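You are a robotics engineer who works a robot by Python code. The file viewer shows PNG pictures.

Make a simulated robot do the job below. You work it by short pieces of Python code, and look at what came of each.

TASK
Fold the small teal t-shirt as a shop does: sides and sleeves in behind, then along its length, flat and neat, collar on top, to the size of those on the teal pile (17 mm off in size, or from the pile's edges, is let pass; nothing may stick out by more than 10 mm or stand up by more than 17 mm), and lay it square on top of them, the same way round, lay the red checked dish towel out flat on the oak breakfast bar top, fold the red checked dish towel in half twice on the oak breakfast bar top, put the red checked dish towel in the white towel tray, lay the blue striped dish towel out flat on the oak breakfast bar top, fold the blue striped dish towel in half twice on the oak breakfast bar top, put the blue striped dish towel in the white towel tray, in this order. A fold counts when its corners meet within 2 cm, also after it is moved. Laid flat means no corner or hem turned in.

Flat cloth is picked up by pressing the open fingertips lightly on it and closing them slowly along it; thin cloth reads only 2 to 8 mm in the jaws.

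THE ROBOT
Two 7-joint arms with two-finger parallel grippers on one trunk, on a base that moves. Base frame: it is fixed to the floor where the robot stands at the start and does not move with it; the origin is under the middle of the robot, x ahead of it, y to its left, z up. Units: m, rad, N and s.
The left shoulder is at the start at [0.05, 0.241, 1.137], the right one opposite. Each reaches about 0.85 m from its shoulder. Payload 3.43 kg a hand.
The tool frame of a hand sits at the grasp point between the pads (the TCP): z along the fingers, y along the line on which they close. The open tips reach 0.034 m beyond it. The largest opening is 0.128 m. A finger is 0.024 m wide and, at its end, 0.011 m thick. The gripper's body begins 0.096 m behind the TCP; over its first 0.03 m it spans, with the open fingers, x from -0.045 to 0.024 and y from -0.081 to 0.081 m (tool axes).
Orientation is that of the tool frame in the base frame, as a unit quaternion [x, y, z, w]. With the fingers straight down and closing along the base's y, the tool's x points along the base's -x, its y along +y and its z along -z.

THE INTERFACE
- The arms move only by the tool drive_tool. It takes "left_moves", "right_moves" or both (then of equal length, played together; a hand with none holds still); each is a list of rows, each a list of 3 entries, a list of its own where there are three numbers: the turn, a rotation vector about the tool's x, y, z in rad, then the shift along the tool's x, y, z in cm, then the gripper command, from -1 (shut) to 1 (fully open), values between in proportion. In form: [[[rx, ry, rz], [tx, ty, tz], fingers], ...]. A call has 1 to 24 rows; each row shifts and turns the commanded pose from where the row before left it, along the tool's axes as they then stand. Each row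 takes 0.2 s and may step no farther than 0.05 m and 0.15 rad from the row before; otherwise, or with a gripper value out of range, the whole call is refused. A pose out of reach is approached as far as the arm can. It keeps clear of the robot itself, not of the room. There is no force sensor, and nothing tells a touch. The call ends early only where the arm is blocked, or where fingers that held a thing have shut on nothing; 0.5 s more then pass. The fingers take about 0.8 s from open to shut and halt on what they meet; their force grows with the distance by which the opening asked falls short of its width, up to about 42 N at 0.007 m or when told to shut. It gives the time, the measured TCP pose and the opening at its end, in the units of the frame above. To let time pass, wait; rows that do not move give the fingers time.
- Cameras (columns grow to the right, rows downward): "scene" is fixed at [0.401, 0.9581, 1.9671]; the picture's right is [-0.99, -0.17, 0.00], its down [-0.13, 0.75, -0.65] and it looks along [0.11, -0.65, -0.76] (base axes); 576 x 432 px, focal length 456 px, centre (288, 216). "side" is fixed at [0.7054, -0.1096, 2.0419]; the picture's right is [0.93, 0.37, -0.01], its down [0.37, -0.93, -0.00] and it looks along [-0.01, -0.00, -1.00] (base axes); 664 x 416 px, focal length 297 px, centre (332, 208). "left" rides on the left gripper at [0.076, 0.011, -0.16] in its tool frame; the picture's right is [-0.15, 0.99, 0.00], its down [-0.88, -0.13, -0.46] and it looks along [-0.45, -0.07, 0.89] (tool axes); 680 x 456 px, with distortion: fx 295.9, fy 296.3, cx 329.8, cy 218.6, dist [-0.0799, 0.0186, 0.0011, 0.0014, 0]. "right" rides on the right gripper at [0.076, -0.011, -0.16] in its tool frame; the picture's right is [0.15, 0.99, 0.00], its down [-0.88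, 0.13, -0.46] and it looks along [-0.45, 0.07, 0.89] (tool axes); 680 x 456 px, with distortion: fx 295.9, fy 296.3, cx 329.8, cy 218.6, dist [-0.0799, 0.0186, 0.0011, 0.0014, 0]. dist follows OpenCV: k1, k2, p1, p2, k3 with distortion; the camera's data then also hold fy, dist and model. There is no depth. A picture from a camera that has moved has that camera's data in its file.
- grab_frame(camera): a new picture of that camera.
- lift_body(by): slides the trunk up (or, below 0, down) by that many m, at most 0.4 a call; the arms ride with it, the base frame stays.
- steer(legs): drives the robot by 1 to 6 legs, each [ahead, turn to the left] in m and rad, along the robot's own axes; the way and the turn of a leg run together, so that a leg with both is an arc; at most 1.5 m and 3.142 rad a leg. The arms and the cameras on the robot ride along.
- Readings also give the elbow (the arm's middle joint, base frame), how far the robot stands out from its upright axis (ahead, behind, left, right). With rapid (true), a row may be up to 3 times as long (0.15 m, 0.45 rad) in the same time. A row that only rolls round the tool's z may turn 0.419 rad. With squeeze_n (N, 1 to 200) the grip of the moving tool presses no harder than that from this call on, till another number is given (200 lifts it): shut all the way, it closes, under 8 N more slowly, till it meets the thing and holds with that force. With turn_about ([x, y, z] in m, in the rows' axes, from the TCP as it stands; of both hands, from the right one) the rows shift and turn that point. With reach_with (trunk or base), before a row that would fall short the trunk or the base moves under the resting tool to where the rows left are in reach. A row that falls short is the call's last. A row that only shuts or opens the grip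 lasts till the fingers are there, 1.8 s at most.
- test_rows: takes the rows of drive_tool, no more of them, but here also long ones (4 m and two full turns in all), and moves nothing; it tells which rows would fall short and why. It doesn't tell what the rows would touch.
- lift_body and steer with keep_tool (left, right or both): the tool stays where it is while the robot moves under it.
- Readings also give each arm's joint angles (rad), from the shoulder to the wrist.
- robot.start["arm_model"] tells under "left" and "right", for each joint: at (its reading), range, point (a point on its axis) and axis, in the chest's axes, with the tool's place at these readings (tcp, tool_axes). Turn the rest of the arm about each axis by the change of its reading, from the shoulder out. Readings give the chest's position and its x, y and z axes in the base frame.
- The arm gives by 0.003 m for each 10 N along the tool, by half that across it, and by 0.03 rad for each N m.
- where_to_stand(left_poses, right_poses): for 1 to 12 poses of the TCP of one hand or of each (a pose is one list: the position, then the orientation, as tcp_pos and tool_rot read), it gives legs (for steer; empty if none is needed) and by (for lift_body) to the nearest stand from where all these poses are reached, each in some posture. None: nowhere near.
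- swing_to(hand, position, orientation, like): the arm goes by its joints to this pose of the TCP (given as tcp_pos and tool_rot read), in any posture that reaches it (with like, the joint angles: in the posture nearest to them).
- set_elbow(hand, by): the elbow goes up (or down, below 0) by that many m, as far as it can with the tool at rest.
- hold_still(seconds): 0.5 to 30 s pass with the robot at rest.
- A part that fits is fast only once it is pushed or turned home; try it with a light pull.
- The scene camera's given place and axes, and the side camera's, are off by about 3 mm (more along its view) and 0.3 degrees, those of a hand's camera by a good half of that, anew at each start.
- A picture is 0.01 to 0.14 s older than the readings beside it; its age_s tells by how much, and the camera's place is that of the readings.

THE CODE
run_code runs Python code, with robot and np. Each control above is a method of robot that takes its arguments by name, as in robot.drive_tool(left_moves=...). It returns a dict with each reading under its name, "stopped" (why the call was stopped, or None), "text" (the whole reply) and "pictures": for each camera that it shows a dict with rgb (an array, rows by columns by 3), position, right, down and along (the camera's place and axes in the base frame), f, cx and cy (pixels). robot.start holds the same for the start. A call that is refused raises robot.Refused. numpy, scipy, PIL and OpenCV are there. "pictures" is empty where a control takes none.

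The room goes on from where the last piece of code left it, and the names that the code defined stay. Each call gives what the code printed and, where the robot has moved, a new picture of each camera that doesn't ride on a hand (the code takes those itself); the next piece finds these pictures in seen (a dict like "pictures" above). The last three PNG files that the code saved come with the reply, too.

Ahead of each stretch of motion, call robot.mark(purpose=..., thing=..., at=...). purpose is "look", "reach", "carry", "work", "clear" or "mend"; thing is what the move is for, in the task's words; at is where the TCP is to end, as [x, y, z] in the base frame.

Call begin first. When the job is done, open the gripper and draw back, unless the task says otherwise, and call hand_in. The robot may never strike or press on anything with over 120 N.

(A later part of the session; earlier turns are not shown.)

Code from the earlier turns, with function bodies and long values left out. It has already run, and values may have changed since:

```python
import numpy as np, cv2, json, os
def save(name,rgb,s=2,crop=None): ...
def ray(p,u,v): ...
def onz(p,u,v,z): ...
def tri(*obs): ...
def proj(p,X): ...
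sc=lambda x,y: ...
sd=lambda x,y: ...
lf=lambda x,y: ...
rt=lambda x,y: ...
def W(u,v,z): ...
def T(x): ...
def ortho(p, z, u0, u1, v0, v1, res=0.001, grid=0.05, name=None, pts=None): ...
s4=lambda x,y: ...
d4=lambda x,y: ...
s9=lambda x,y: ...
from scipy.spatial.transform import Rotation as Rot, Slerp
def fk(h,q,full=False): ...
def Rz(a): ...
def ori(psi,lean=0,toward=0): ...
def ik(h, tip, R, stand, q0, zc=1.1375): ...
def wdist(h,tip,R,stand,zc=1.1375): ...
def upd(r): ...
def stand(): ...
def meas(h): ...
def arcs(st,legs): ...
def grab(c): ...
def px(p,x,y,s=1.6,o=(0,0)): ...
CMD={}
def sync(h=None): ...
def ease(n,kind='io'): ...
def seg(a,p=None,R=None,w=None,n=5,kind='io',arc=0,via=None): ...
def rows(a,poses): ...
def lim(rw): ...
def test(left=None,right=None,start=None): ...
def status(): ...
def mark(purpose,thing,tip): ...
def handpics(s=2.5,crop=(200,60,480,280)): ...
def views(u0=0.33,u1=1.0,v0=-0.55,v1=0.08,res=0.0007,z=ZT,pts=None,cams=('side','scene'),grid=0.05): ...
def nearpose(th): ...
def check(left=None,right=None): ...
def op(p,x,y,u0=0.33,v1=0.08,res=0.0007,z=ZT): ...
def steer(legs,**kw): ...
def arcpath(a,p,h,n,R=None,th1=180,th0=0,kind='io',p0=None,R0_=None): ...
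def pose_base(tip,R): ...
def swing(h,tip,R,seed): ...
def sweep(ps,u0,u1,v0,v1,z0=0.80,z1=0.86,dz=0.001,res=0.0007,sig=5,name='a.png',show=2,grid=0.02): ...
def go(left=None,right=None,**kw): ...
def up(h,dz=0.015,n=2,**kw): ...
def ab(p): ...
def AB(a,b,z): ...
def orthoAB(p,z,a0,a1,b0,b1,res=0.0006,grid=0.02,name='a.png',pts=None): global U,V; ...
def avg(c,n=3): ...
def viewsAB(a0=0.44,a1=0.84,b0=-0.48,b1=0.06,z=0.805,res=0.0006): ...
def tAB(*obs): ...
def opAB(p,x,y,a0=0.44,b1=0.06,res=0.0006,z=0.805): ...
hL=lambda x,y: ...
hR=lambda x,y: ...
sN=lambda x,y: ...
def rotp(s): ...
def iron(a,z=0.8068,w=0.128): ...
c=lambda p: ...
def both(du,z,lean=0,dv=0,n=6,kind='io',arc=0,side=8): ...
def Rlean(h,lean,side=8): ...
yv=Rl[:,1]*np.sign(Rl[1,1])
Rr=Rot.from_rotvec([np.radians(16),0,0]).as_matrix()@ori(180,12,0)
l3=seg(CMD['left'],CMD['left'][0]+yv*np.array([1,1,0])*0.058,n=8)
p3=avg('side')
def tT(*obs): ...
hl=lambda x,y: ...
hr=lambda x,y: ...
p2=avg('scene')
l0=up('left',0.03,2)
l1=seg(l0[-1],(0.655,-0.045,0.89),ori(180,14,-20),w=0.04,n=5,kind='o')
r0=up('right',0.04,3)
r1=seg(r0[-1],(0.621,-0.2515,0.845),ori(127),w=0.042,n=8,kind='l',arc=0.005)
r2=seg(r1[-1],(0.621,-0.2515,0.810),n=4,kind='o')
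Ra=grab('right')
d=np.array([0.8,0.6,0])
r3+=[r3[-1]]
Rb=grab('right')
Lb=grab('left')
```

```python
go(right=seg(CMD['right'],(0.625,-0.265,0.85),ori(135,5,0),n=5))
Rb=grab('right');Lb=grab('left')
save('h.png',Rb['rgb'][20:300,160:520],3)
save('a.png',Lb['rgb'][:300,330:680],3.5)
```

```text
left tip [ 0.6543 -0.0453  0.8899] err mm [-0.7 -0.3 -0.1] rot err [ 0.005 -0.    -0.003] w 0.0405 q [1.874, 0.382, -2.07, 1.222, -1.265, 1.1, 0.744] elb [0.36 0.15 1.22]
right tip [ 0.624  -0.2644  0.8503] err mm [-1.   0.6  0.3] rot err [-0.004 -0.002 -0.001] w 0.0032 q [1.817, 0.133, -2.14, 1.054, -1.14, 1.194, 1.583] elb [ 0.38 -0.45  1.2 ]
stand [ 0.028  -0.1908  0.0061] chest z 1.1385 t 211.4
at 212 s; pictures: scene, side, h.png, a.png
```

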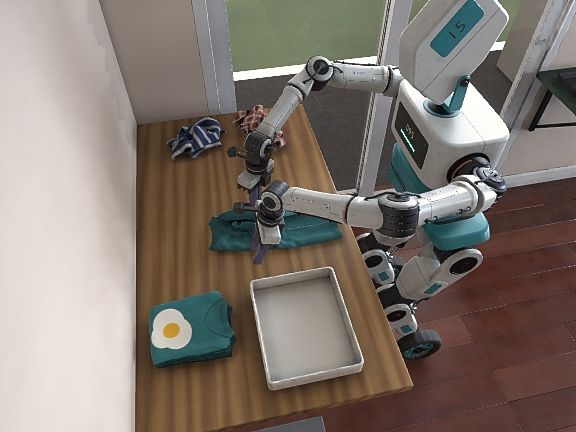

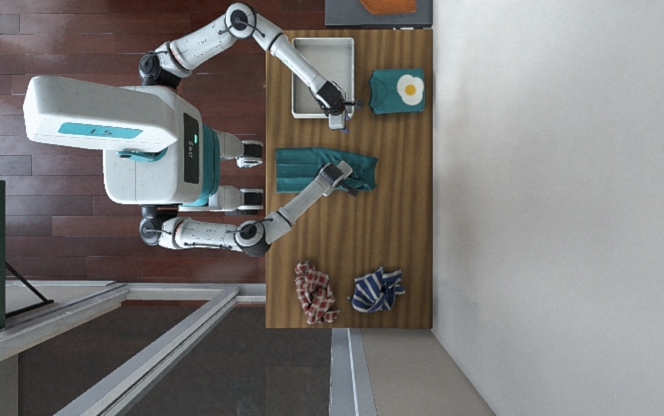

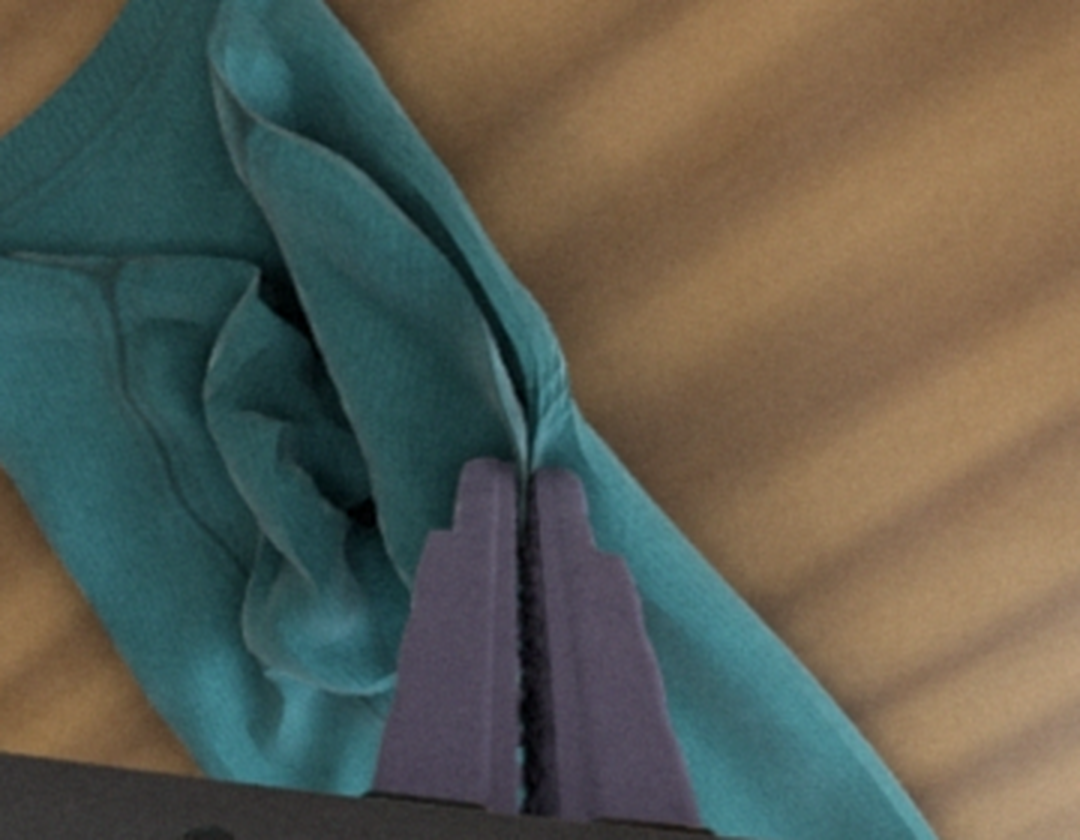

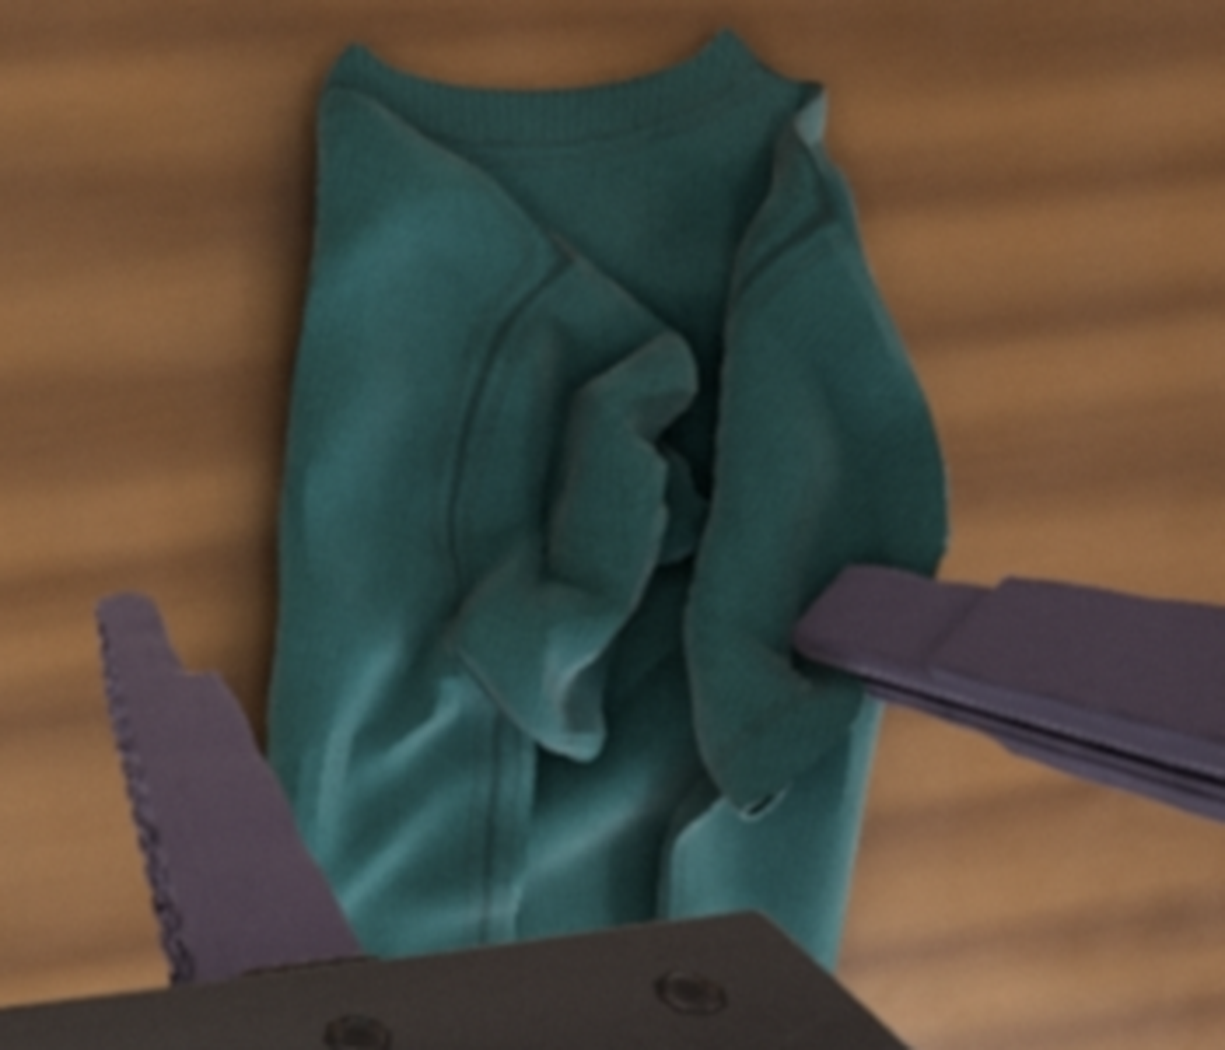

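```python
import inspect
status()
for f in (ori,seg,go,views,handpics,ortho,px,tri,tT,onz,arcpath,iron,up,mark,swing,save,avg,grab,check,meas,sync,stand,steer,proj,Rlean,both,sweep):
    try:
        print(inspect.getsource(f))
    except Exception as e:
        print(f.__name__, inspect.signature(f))
```

```text
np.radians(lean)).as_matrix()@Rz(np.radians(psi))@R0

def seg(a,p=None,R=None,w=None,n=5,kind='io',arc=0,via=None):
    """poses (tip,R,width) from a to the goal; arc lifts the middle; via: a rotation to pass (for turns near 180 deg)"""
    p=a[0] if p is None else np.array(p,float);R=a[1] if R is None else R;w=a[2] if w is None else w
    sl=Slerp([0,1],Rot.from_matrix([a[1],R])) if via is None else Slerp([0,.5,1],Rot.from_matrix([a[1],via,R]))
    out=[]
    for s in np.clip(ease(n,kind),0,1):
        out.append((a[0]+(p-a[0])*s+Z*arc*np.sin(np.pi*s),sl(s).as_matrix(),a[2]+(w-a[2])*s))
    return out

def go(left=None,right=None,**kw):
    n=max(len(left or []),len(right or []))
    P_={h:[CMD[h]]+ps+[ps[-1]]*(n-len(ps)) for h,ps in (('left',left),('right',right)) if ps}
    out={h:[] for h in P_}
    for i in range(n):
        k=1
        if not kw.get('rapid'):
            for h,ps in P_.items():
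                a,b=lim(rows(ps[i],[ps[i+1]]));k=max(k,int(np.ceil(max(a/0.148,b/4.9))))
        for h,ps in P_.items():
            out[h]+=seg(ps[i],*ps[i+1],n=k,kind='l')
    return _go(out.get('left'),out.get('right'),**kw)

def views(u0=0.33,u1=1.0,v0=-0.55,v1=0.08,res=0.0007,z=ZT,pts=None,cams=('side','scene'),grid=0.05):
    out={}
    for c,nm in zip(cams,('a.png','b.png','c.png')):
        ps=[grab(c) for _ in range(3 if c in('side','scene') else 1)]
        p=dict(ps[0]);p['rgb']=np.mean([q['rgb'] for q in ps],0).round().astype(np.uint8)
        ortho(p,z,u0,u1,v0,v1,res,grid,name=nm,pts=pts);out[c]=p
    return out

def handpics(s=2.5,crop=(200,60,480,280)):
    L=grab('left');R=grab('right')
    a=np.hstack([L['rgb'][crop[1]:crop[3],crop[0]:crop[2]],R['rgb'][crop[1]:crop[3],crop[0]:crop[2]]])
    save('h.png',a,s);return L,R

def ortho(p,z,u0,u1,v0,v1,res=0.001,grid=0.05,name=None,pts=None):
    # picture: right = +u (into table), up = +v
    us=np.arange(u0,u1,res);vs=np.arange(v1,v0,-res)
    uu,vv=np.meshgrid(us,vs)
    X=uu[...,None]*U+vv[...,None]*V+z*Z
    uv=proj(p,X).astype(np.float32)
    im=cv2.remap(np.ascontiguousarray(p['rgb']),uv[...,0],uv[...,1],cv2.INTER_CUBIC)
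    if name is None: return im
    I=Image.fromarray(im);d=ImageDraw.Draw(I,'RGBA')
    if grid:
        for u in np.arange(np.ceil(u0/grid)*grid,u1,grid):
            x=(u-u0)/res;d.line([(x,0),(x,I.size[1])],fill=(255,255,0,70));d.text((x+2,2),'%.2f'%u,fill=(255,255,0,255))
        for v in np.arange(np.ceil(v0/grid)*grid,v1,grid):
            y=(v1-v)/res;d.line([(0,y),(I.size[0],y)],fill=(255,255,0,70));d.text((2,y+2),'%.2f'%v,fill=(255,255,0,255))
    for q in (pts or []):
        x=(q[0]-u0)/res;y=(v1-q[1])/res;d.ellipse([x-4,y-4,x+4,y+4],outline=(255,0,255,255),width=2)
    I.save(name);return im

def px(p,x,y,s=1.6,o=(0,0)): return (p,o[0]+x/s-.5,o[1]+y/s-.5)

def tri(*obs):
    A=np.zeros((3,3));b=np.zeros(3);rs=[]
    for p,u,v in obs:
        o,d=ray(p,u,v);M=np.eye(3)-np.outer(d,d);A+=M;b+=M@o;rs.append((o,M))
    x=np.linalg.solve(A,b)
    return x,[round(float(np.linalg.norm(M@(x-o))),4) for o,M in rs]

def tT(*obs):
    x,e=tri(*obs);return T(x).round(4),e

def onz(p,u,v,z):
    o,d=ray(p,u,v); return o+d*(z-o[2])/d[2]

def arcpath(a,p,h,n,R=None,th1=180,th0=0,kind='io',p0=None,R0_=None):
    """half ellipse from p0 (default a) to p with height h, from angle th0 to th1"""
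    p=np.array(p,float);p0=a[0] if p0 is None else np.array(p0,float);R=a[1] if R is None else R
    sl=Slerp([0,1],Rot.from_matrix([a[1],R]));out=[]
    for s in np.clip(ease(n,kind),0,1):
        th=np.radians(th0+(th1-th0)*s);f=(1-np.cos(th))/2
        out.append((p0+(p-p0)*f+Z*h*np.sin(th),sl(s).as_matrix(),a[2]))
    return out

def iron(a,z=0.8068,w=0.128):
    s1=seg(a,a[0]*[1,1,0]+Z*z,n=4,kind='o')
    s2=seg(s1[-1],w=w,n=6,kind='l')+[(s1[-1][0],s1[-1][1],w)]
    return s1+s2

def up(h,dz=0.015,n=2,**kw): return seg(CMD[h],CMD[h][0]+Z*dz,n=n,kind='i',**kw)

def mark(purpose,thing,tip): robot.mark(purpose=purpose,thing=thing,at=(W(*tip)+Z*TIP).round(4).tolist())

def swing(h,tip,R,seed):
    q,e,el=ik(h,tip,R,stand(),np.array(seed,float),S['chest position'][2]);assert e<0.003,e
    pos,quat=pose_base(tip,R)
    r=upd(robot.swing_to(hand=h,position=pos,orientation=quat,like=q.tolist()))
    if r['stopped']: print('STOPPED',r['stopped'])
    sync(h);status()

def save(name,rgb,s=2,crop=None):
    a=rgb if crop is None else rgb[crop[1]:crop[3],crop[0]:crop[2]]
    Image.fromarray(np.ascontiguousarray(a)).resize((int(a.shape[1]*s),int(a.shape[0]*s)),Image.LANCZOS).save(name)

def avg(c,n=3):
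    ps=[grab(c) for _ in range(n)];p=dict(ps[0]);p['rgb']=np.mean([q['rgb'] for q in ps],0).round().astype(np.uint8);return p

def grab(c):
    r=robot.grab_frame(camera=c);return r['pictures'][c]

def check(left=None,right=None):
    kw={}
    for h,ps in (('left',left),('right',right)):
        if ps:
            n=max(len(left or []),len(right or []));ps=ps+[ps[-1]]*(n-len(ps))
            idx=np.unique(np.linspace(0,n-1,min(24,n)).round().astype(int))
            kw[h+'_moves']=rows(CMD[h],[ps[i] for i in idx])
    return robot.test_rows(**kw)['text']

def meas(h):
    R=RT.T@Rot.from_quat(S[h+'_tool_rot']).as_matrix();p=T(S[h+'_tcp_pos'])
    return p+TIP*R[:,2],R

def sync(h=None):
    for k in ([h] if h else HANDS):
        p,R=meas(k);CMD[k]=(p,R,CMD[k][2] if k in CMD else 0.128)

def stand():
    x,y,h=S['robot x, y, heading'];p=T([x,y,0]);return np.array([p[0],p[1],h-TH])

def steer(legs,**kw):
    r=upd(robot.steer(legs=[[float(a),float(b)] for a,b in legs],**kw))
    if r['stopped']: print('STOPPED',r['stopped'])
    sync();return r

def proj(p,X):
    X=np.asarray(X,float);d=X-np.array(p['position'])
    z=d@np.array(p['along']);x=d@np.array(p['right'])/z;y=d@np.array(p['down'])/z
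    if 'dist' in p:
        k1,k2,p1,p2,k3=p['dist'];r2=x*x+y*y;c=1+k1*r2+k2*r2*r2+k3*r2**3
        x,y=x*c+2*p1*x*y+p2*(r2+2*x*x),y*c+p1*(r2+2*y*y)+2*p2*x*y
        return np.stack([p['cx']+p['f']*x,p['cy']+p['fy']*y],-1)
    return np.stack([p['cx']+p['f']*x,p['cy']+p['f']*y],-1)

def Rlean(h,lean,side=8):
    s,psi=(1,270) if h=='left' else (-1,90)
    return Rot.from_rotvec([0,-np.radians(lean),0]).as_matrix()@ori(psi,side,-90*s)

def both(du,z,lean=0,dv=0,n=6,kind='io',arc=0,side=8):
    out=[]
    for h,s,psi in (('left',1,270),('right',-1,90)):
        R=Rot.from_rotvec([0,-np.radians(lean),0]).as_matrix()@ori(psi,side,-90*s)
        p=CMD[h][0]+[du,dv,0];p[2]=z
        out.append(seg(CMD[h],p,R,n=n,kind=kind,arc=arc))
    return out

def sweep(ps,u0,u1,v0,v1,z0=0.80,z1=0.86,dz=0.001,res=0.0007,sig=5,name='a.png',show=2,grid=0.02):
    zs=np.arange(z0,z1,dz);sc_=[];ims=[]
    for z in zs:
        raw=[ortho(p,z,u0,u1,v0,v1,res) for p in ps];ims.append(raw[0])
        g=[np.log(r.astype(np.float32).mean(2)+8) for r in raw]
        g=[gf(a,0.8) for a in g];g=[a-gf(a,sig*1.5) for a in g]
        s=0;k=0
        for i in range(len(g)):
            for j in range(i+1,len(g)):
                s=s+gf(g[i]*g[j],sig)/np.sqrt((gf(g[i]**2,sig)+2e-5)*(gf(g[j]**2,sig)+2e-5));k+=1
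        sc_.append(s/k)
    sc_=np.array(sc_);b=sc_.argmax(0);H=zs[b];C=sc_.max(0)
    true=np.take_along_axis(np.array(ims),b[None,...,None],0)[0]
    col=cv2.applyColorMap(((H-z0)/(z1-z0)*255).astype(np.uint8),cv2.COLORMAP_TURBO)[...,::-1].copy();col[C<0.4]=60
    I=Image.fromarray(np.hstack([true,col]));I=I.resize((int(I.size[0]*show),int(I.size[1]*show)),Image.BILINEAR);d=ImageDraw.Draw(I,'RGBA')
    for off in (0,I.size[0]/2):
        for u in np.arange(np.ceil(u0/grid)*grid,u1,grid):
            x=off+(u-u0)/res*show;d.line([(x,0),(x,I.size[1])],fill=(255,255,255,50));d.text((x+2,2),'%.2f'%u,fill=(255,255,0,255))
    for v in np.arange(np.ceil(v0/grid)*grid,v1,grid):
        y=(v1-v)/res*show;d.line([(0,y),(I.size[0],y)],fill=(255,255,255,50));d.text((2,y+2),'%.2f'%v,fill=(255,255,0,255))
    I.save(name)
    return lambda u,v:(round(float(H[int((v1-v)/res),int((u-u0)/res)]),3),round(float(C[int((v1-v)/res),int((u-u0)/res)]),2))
at 212 s; pictures: none, as the robot has not moved
```

```python
status()
P=views(0.30,0.90,-0.45,0.05,0.0006)
L=grab('left');R=grab('right')
save('h.png',np.hstack([L['rgb'],R['rgb']]),1.4)
```

```text
left tip [ 0.6543 -0.0453  0.8899] err mm [-0.7 -0.3 -0.1] rot err [ 0.005 -0.    -0.003] w 0.0405 q [1.874, 0.382, -2.07, 1.222, -1.265, 1.1, 0.744] elb [0.36 0.15 1.22]
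right tip [ 0.624  -0.2644  0.8503] err mm [-1.   0.6  0.3] rot err [-0.004 -0.002 -0.001] w 0.0032 q [1.817, 0.133, -2.14, 1.054, -1.14, 1.194, 1.583] elb [ 0.38 -0.45  1.2 ]
stand [ 0.028  -0.1908  0.0061] chest z 1.1385 t 211.4
at 212 s; pictures: a.png, b.png, h.png
```

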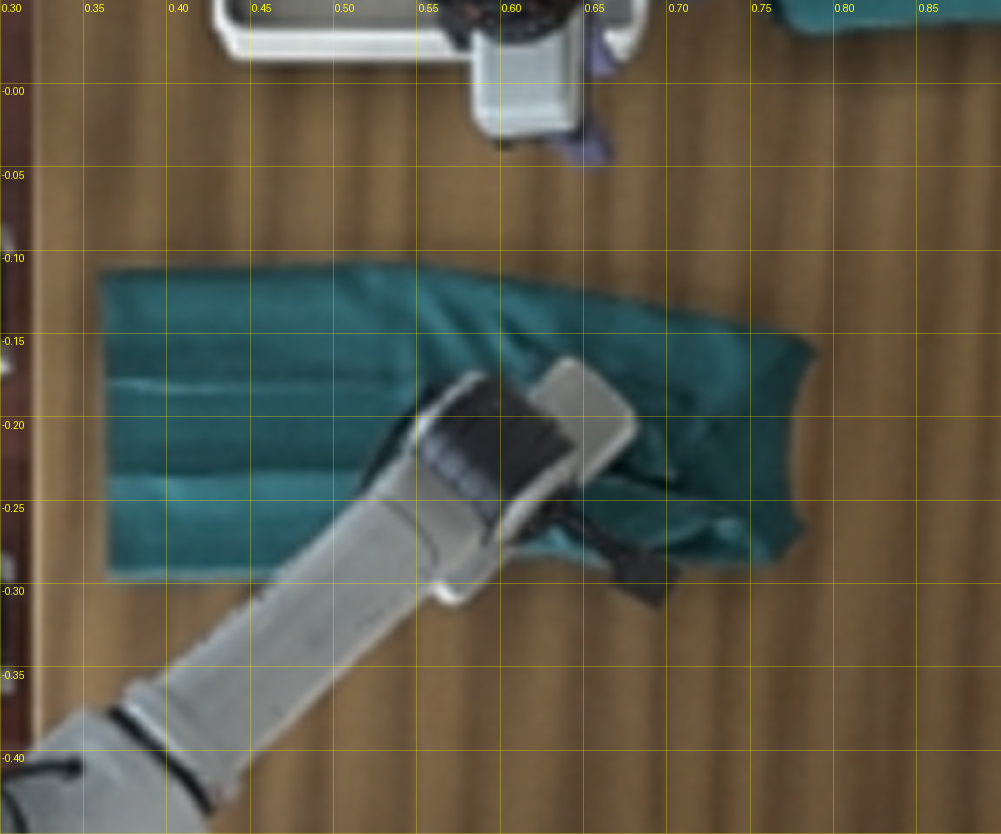

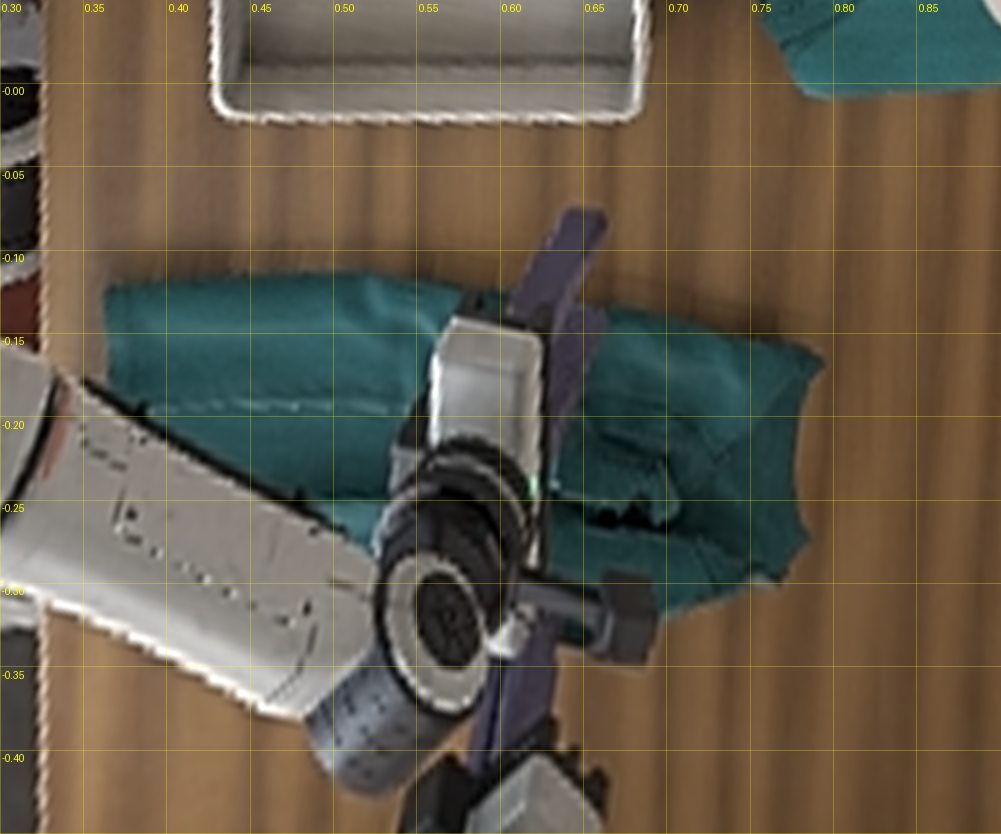

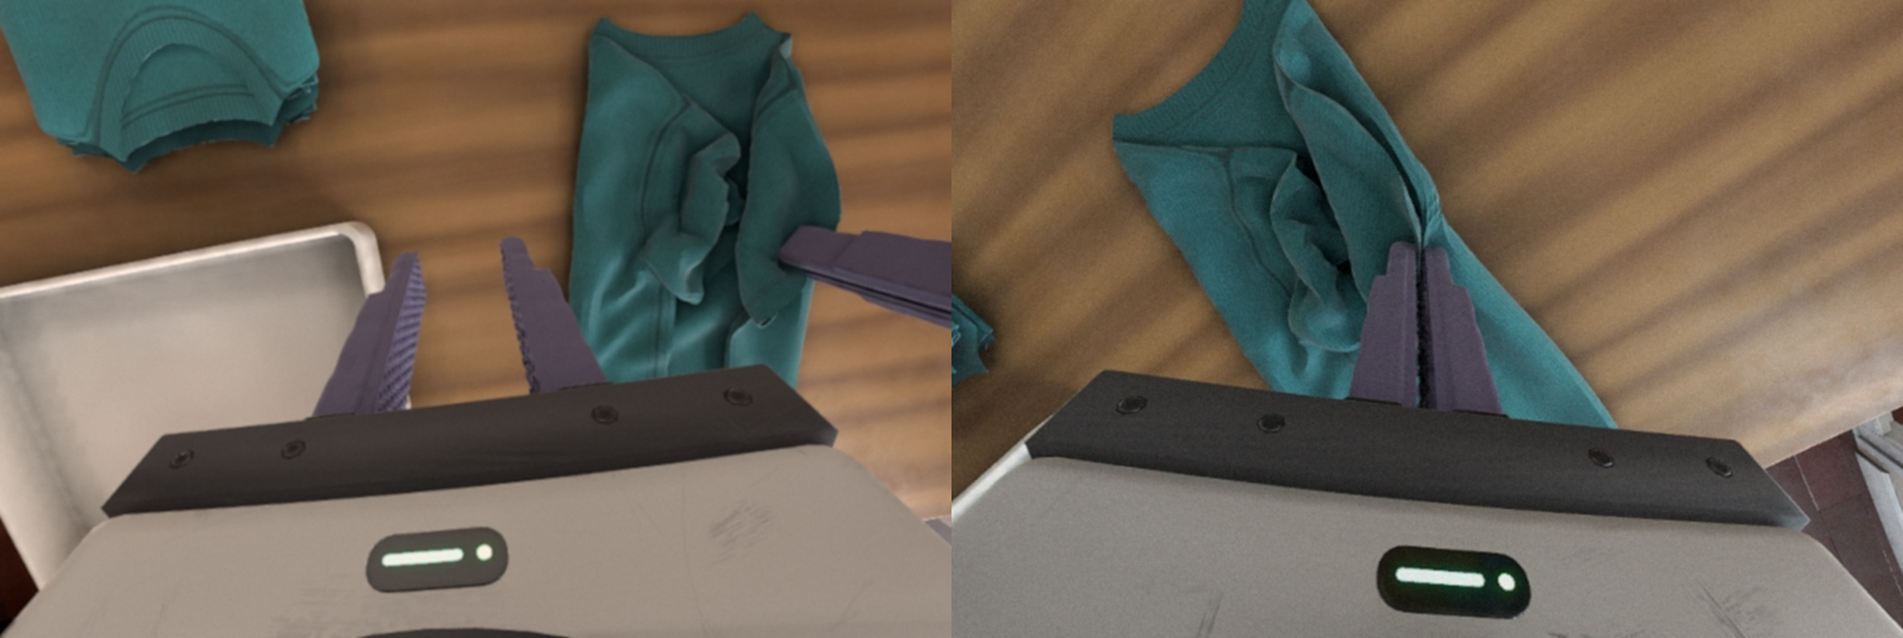

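```python
L=avg('left',4);R=avg('right',4)
def gam(a,g=0.7): return (255*(a/255.)**g).clip(0,255).astype(np.uint8)
save('a.png',gam(L['rgb']),4,(390,0,660,290))
save('b.png',gam(R['rgb']),4,(100,0,480,300))
```

```text
at 212 s; pictures: a.png, b.png
```

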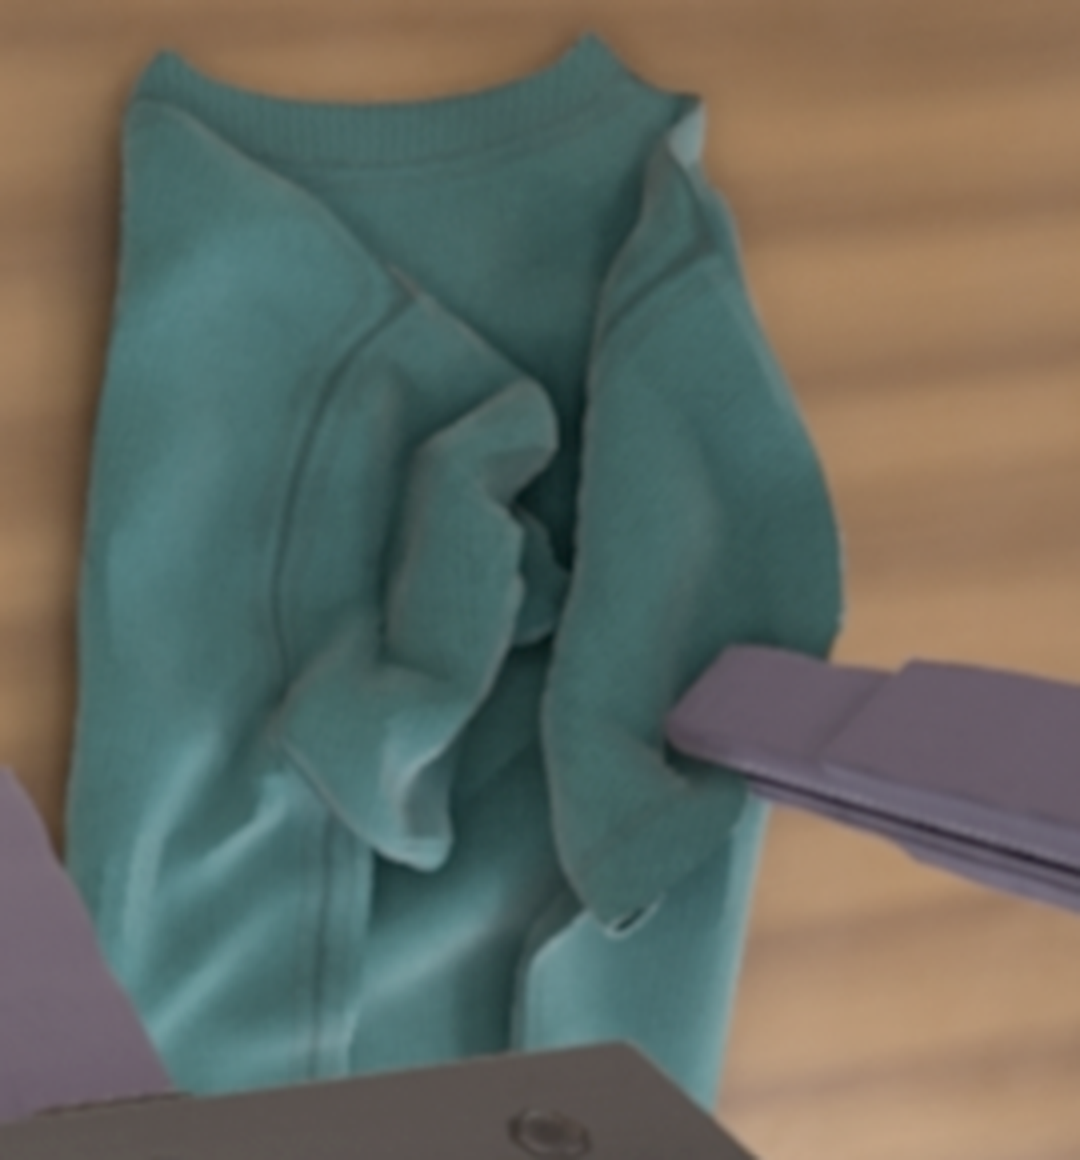

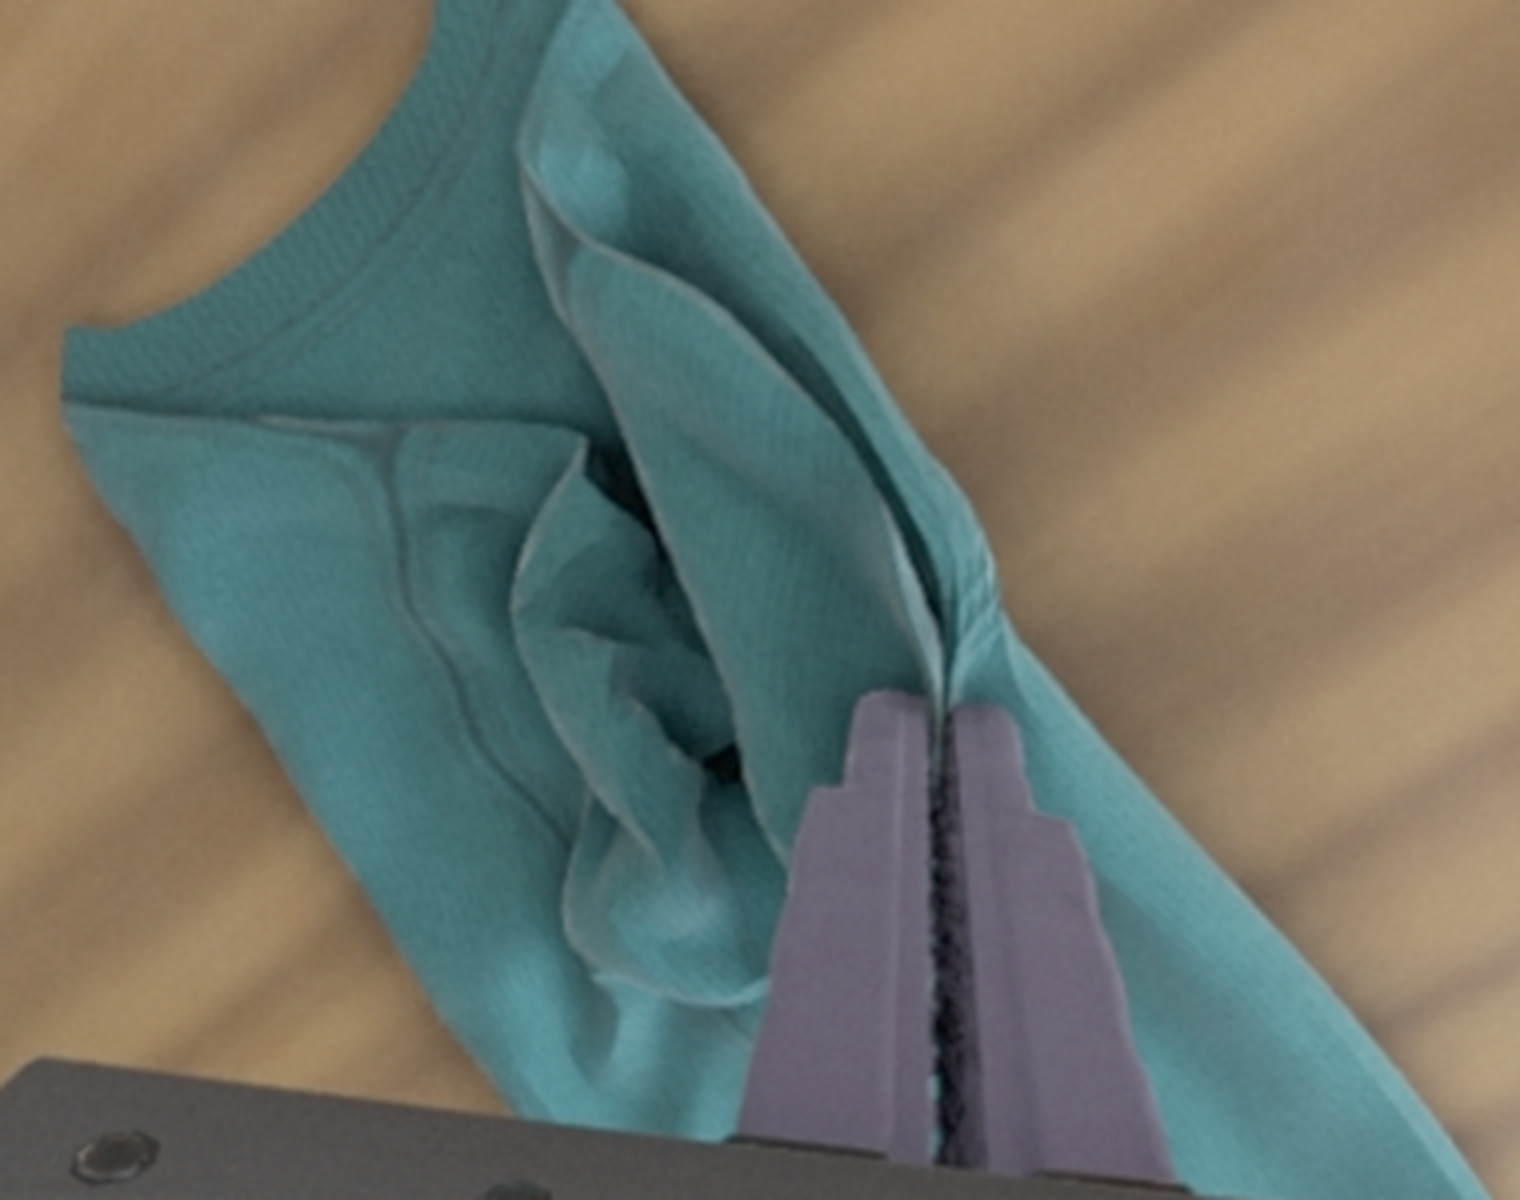

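```python
mark('mend','small teal t-shirt',(0.625,-0.262,0.822))
a=CMD['right']
s1=seg(a,(0.625,-0.262,0.822),n=3)
s2=seg(s1[-1],(0.625,-0.261,0.822),w=0.026,n=2,kind='l')
go(right=s1+s2)
L=avg('left',3);R=avg('right',3)
save('a.png',gam(L['rgb']),4,(390,0,660,290))
save('b.png',gam(R['rgb']),4,(100,0,480,300))
```

```text
left tip [ 0.6543 -0.0453  0.89  ] err mm [-0.7 -0.3 -0. ] rot err [ 0.005 -0.    -0.003] w 0.0405 q [1.874, 0.382, -2.07, 1.222, -1.265, 1.1, 0.744] elb [0.36 0.15 1.22]
right tip [ 0.6243 -0.2609  0.8219] err mm [-0.7  0.1 -0.1] rot err [-0.001 -0.001 -0.001] w 0.0262 q [1.765, 0.115, -2.154, 1.031, -1.161, 1.152, 1.588] elb [ 0.38 -0.45  1.19]
stand [ 0.028  -0.1908  0.0061] chest z 1.1385 t 213.1
at 213 s; pictures: scene, side, a.png, b.png
```

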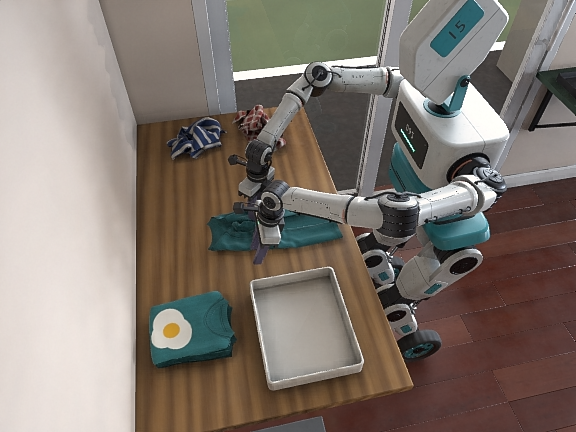

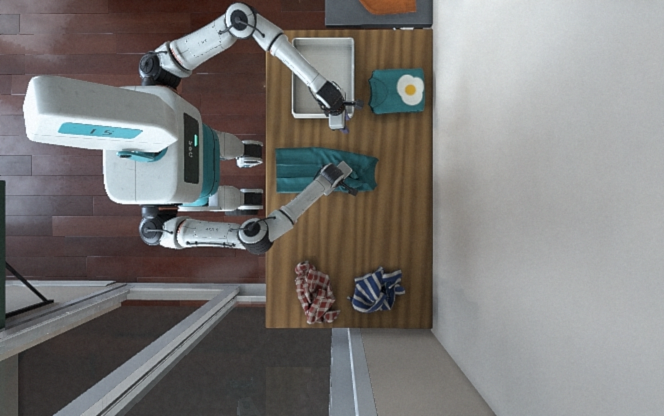

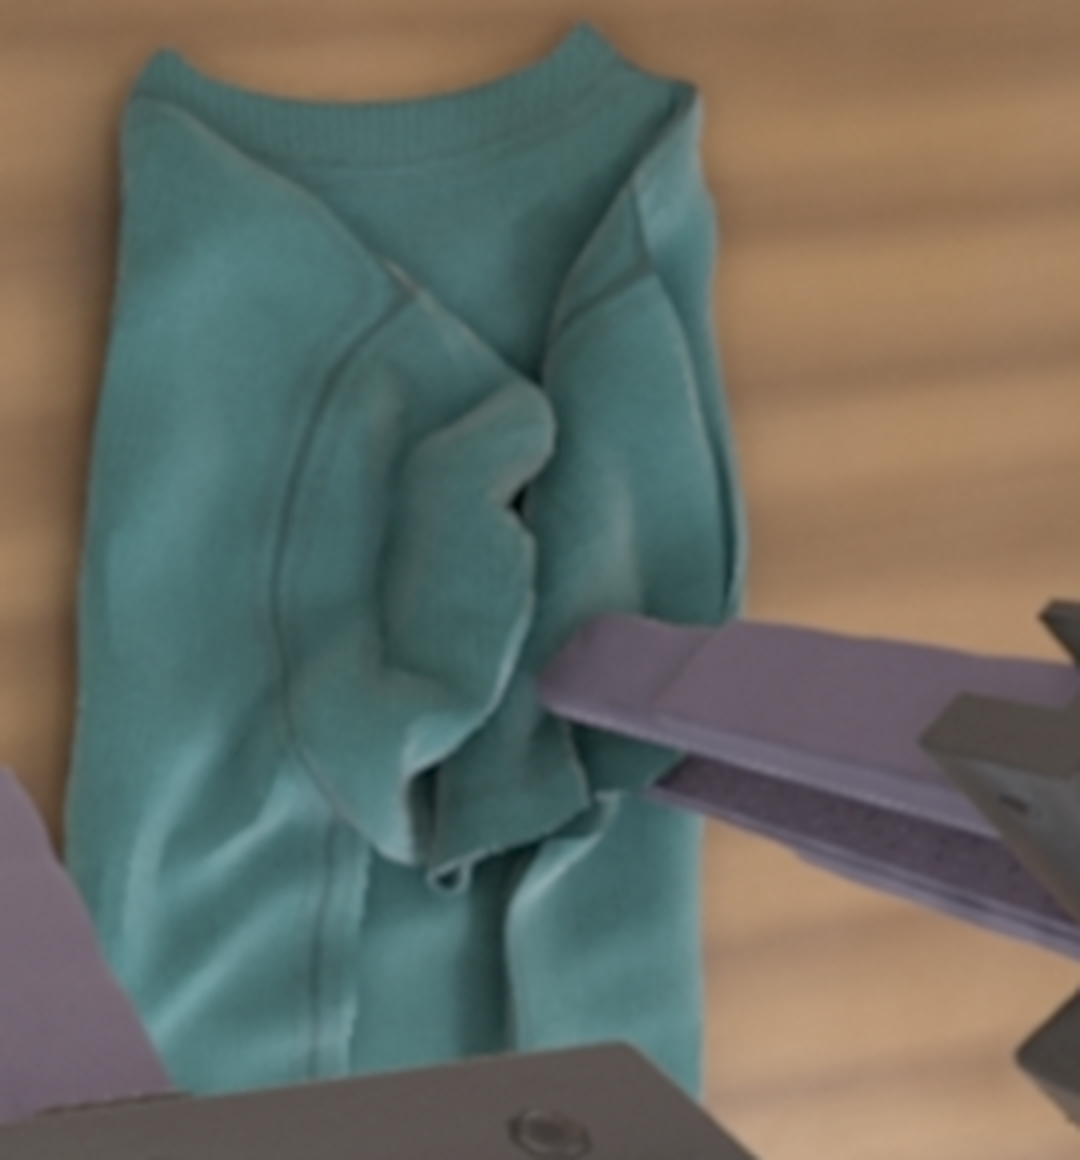

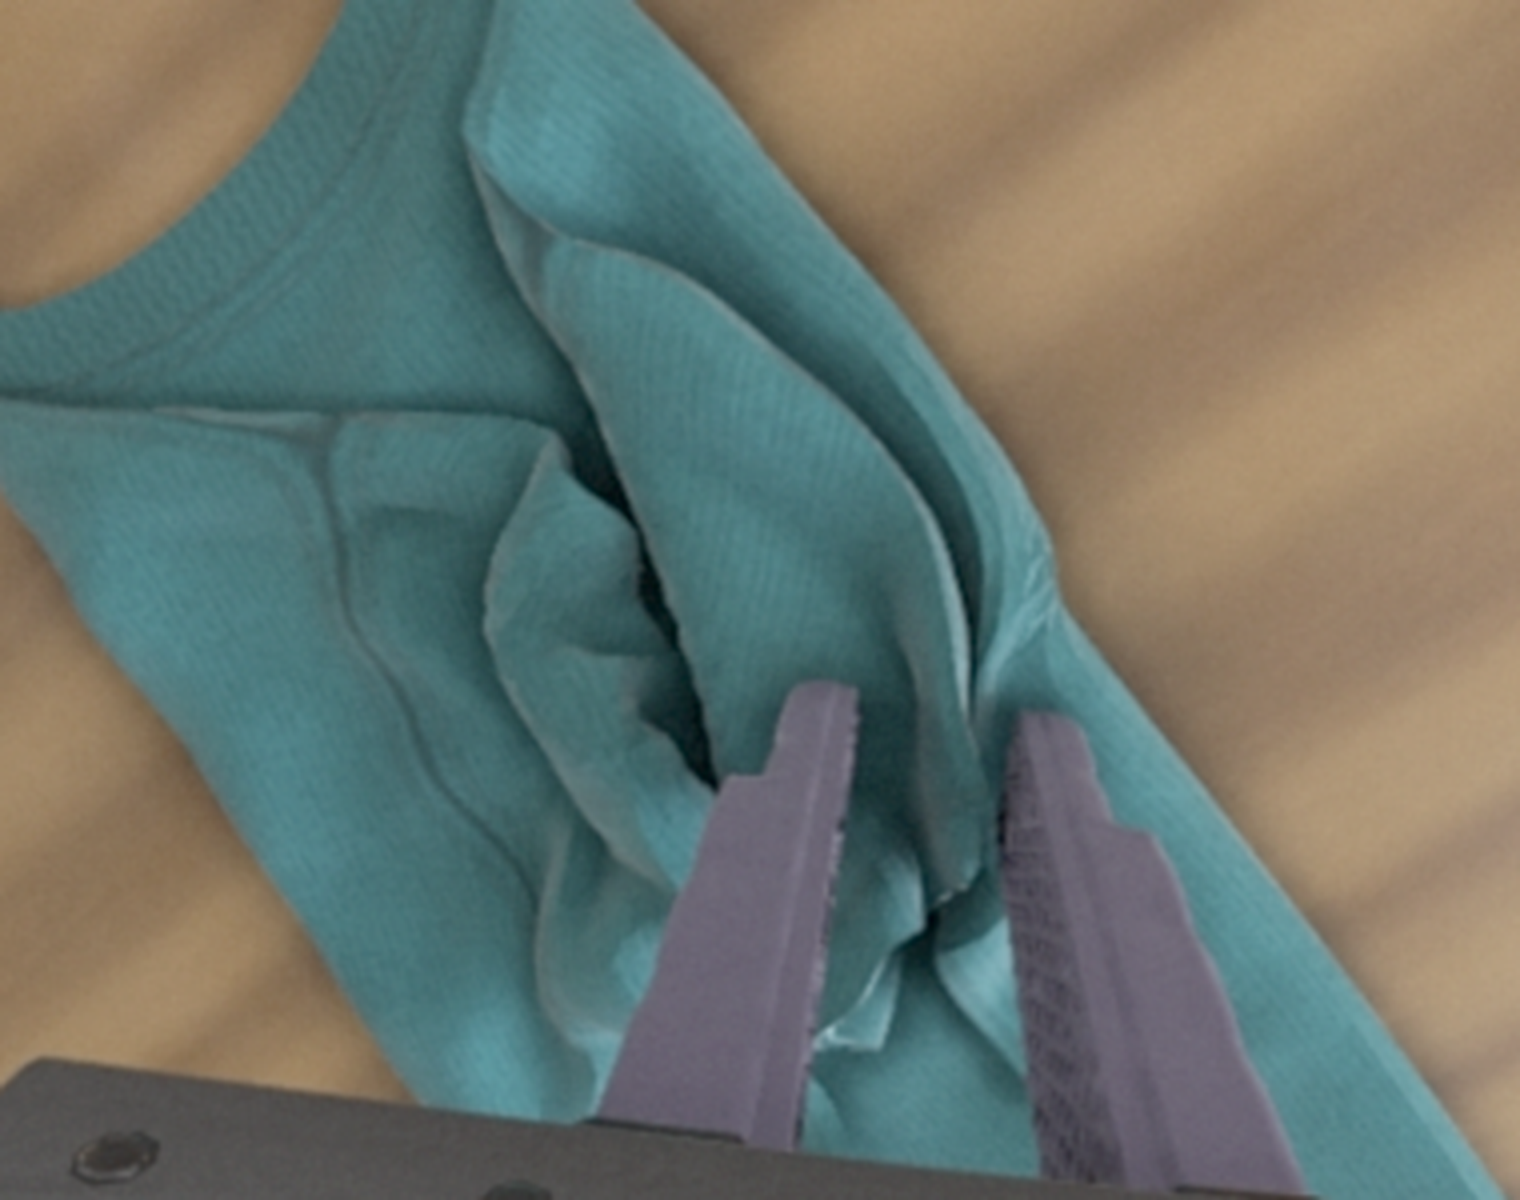

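```python
oL=(390,0);oR=(100,0)
print('tip',tT(px(R,972,885,4,oR),px(L,655,788,4,oL)))
print('tip b',tT(px(R,935,905,4,oR),px(L,590,795,4,oL)))
print('shoulder pt',tT(px(R,560,235,4,oR),px(L,652,275,4,oL)))
print('near shoulder pt',tT(px(R,325,420,4,oR),px(L,412,290,4,oL)))
print('near sleeve corner1',tT(px(R,550,428,4,oR),px(L,540,385,4,oL)))
print('near sleeve corner2',tT(px(R,487,600,4,oR),px(L,420,445,4,oL)))
for z in (0.81,0.82,0.83,0.84):
    print(z,T(onz(*px(R,972,885,4,oR),z)).round(3),T(onz(*px(R,975,740,4,oR),z)).round(3),T(onz(*px(R,990,690,4,oR),z)).round(3))
Sc=avg('scene');Sd=avg('side')
save('c.png',gam(Sc['rgb']),8,(200,185,290,265))
```

```text
tip (array([ 0.6059, -0.2587,  0.8358]), [0.001, 0.001])
tip b (array([ 0.6038, -0.2487,  0.8268]), [0.0014, 0.0014])
shoulder pt (array([ 0.7248, -0.267 ,  0.8239]), [0.0001, 0.0001])
near shoulder pt (array([ 0.7302, -0.2136,  0.8158]), [0.0011, 0.0011])
near sleeve corner1 (array([ 0.7051, -0.2443,  0.8163]), [0.0009, 0.0009])
near sleeve corner2 (array([ 0.6931, -0.2145,  0.8138]), [0.0011, 0.0011])
0.81 [ 0.596 -0.252  0.81 ] [ 0.619 -0.269  0.81 ] [ 0.625 -0.277  0.81 ]
0.82 [ 0.599 -0.255  0.82 ] [ 0.622 -0.271  0.82 ] [ 0.627 -0.278  0.82 ]
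0.83 [ 0.603 -0.257  0.83 ] [ 0.624 -0.273  0.83 ] [ 0.629 -0.28   0.83 ]
0.84 [ 0.606 -0.26   0.84 ] [ 0.626 -0.275  0.84 ] [ 0.631 -0.281  0.84 ]
at 213 s; pictures: c.png
```

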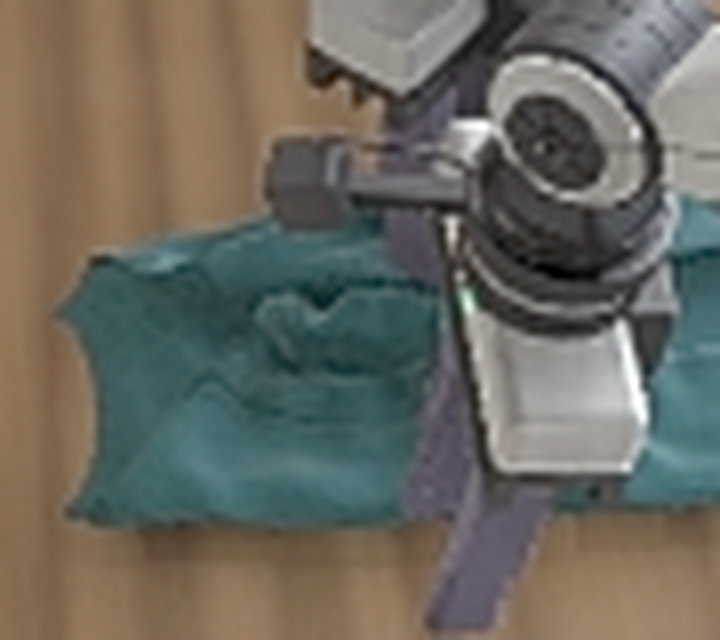

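```python
a=CMD['right']
s1=seg(a,(0.616,-0.2635,0.8265),w=0.02,n=2,kind='l')
s2=seg(s1[-1],(0.6155,-0.2635,0.8263),w=0.0,n=3,kind='l')+[]
s2+= [ (s2[-1][0]+[0,0,0.0002],s2[-1][1],0.0),(s2[-1][0]+[0,0,0.0004],s2[-1][1],0.0)]
s3=seg(s2[-1],(0.628,-0.262,0.868),n=4)
go(right=s1+s2+s3)
L=avg('left',3);R=avg('right',3)
save('a.png',gam(L['rgb']),4,(390,0,660,290))
save('b.png',gam(R['rgb']),4,(100,0,480,300))
```

```text
left tip [ 0.6543 -0.0453  0.89  ] err mm [-0.7 -0.3 -0. ] rot err [ 0.005 -0.    -0.003] w 0.0405 q [1.874, 0.382, -2.07, 1.222, -1.265, 1.1, 0.744] elb [0.36 0.15 1.22]
right tip [ 0.6271 -0.2621  0.8675] err mm [-0.9 -0.1 -0.5] rot err [-0.004 -0.002 -0.001] w 0.0023 q [1.834, 0.127, -2.117, 1.03, -1.133, 1.232, 1.569] elb [ 0.38 -0.45  1.21]
stand [ 0.028  -0.1908  0.0061] chest z 1.1385 t 216.5
at 217 s; pictures: scene, side, a.png, b.png
```

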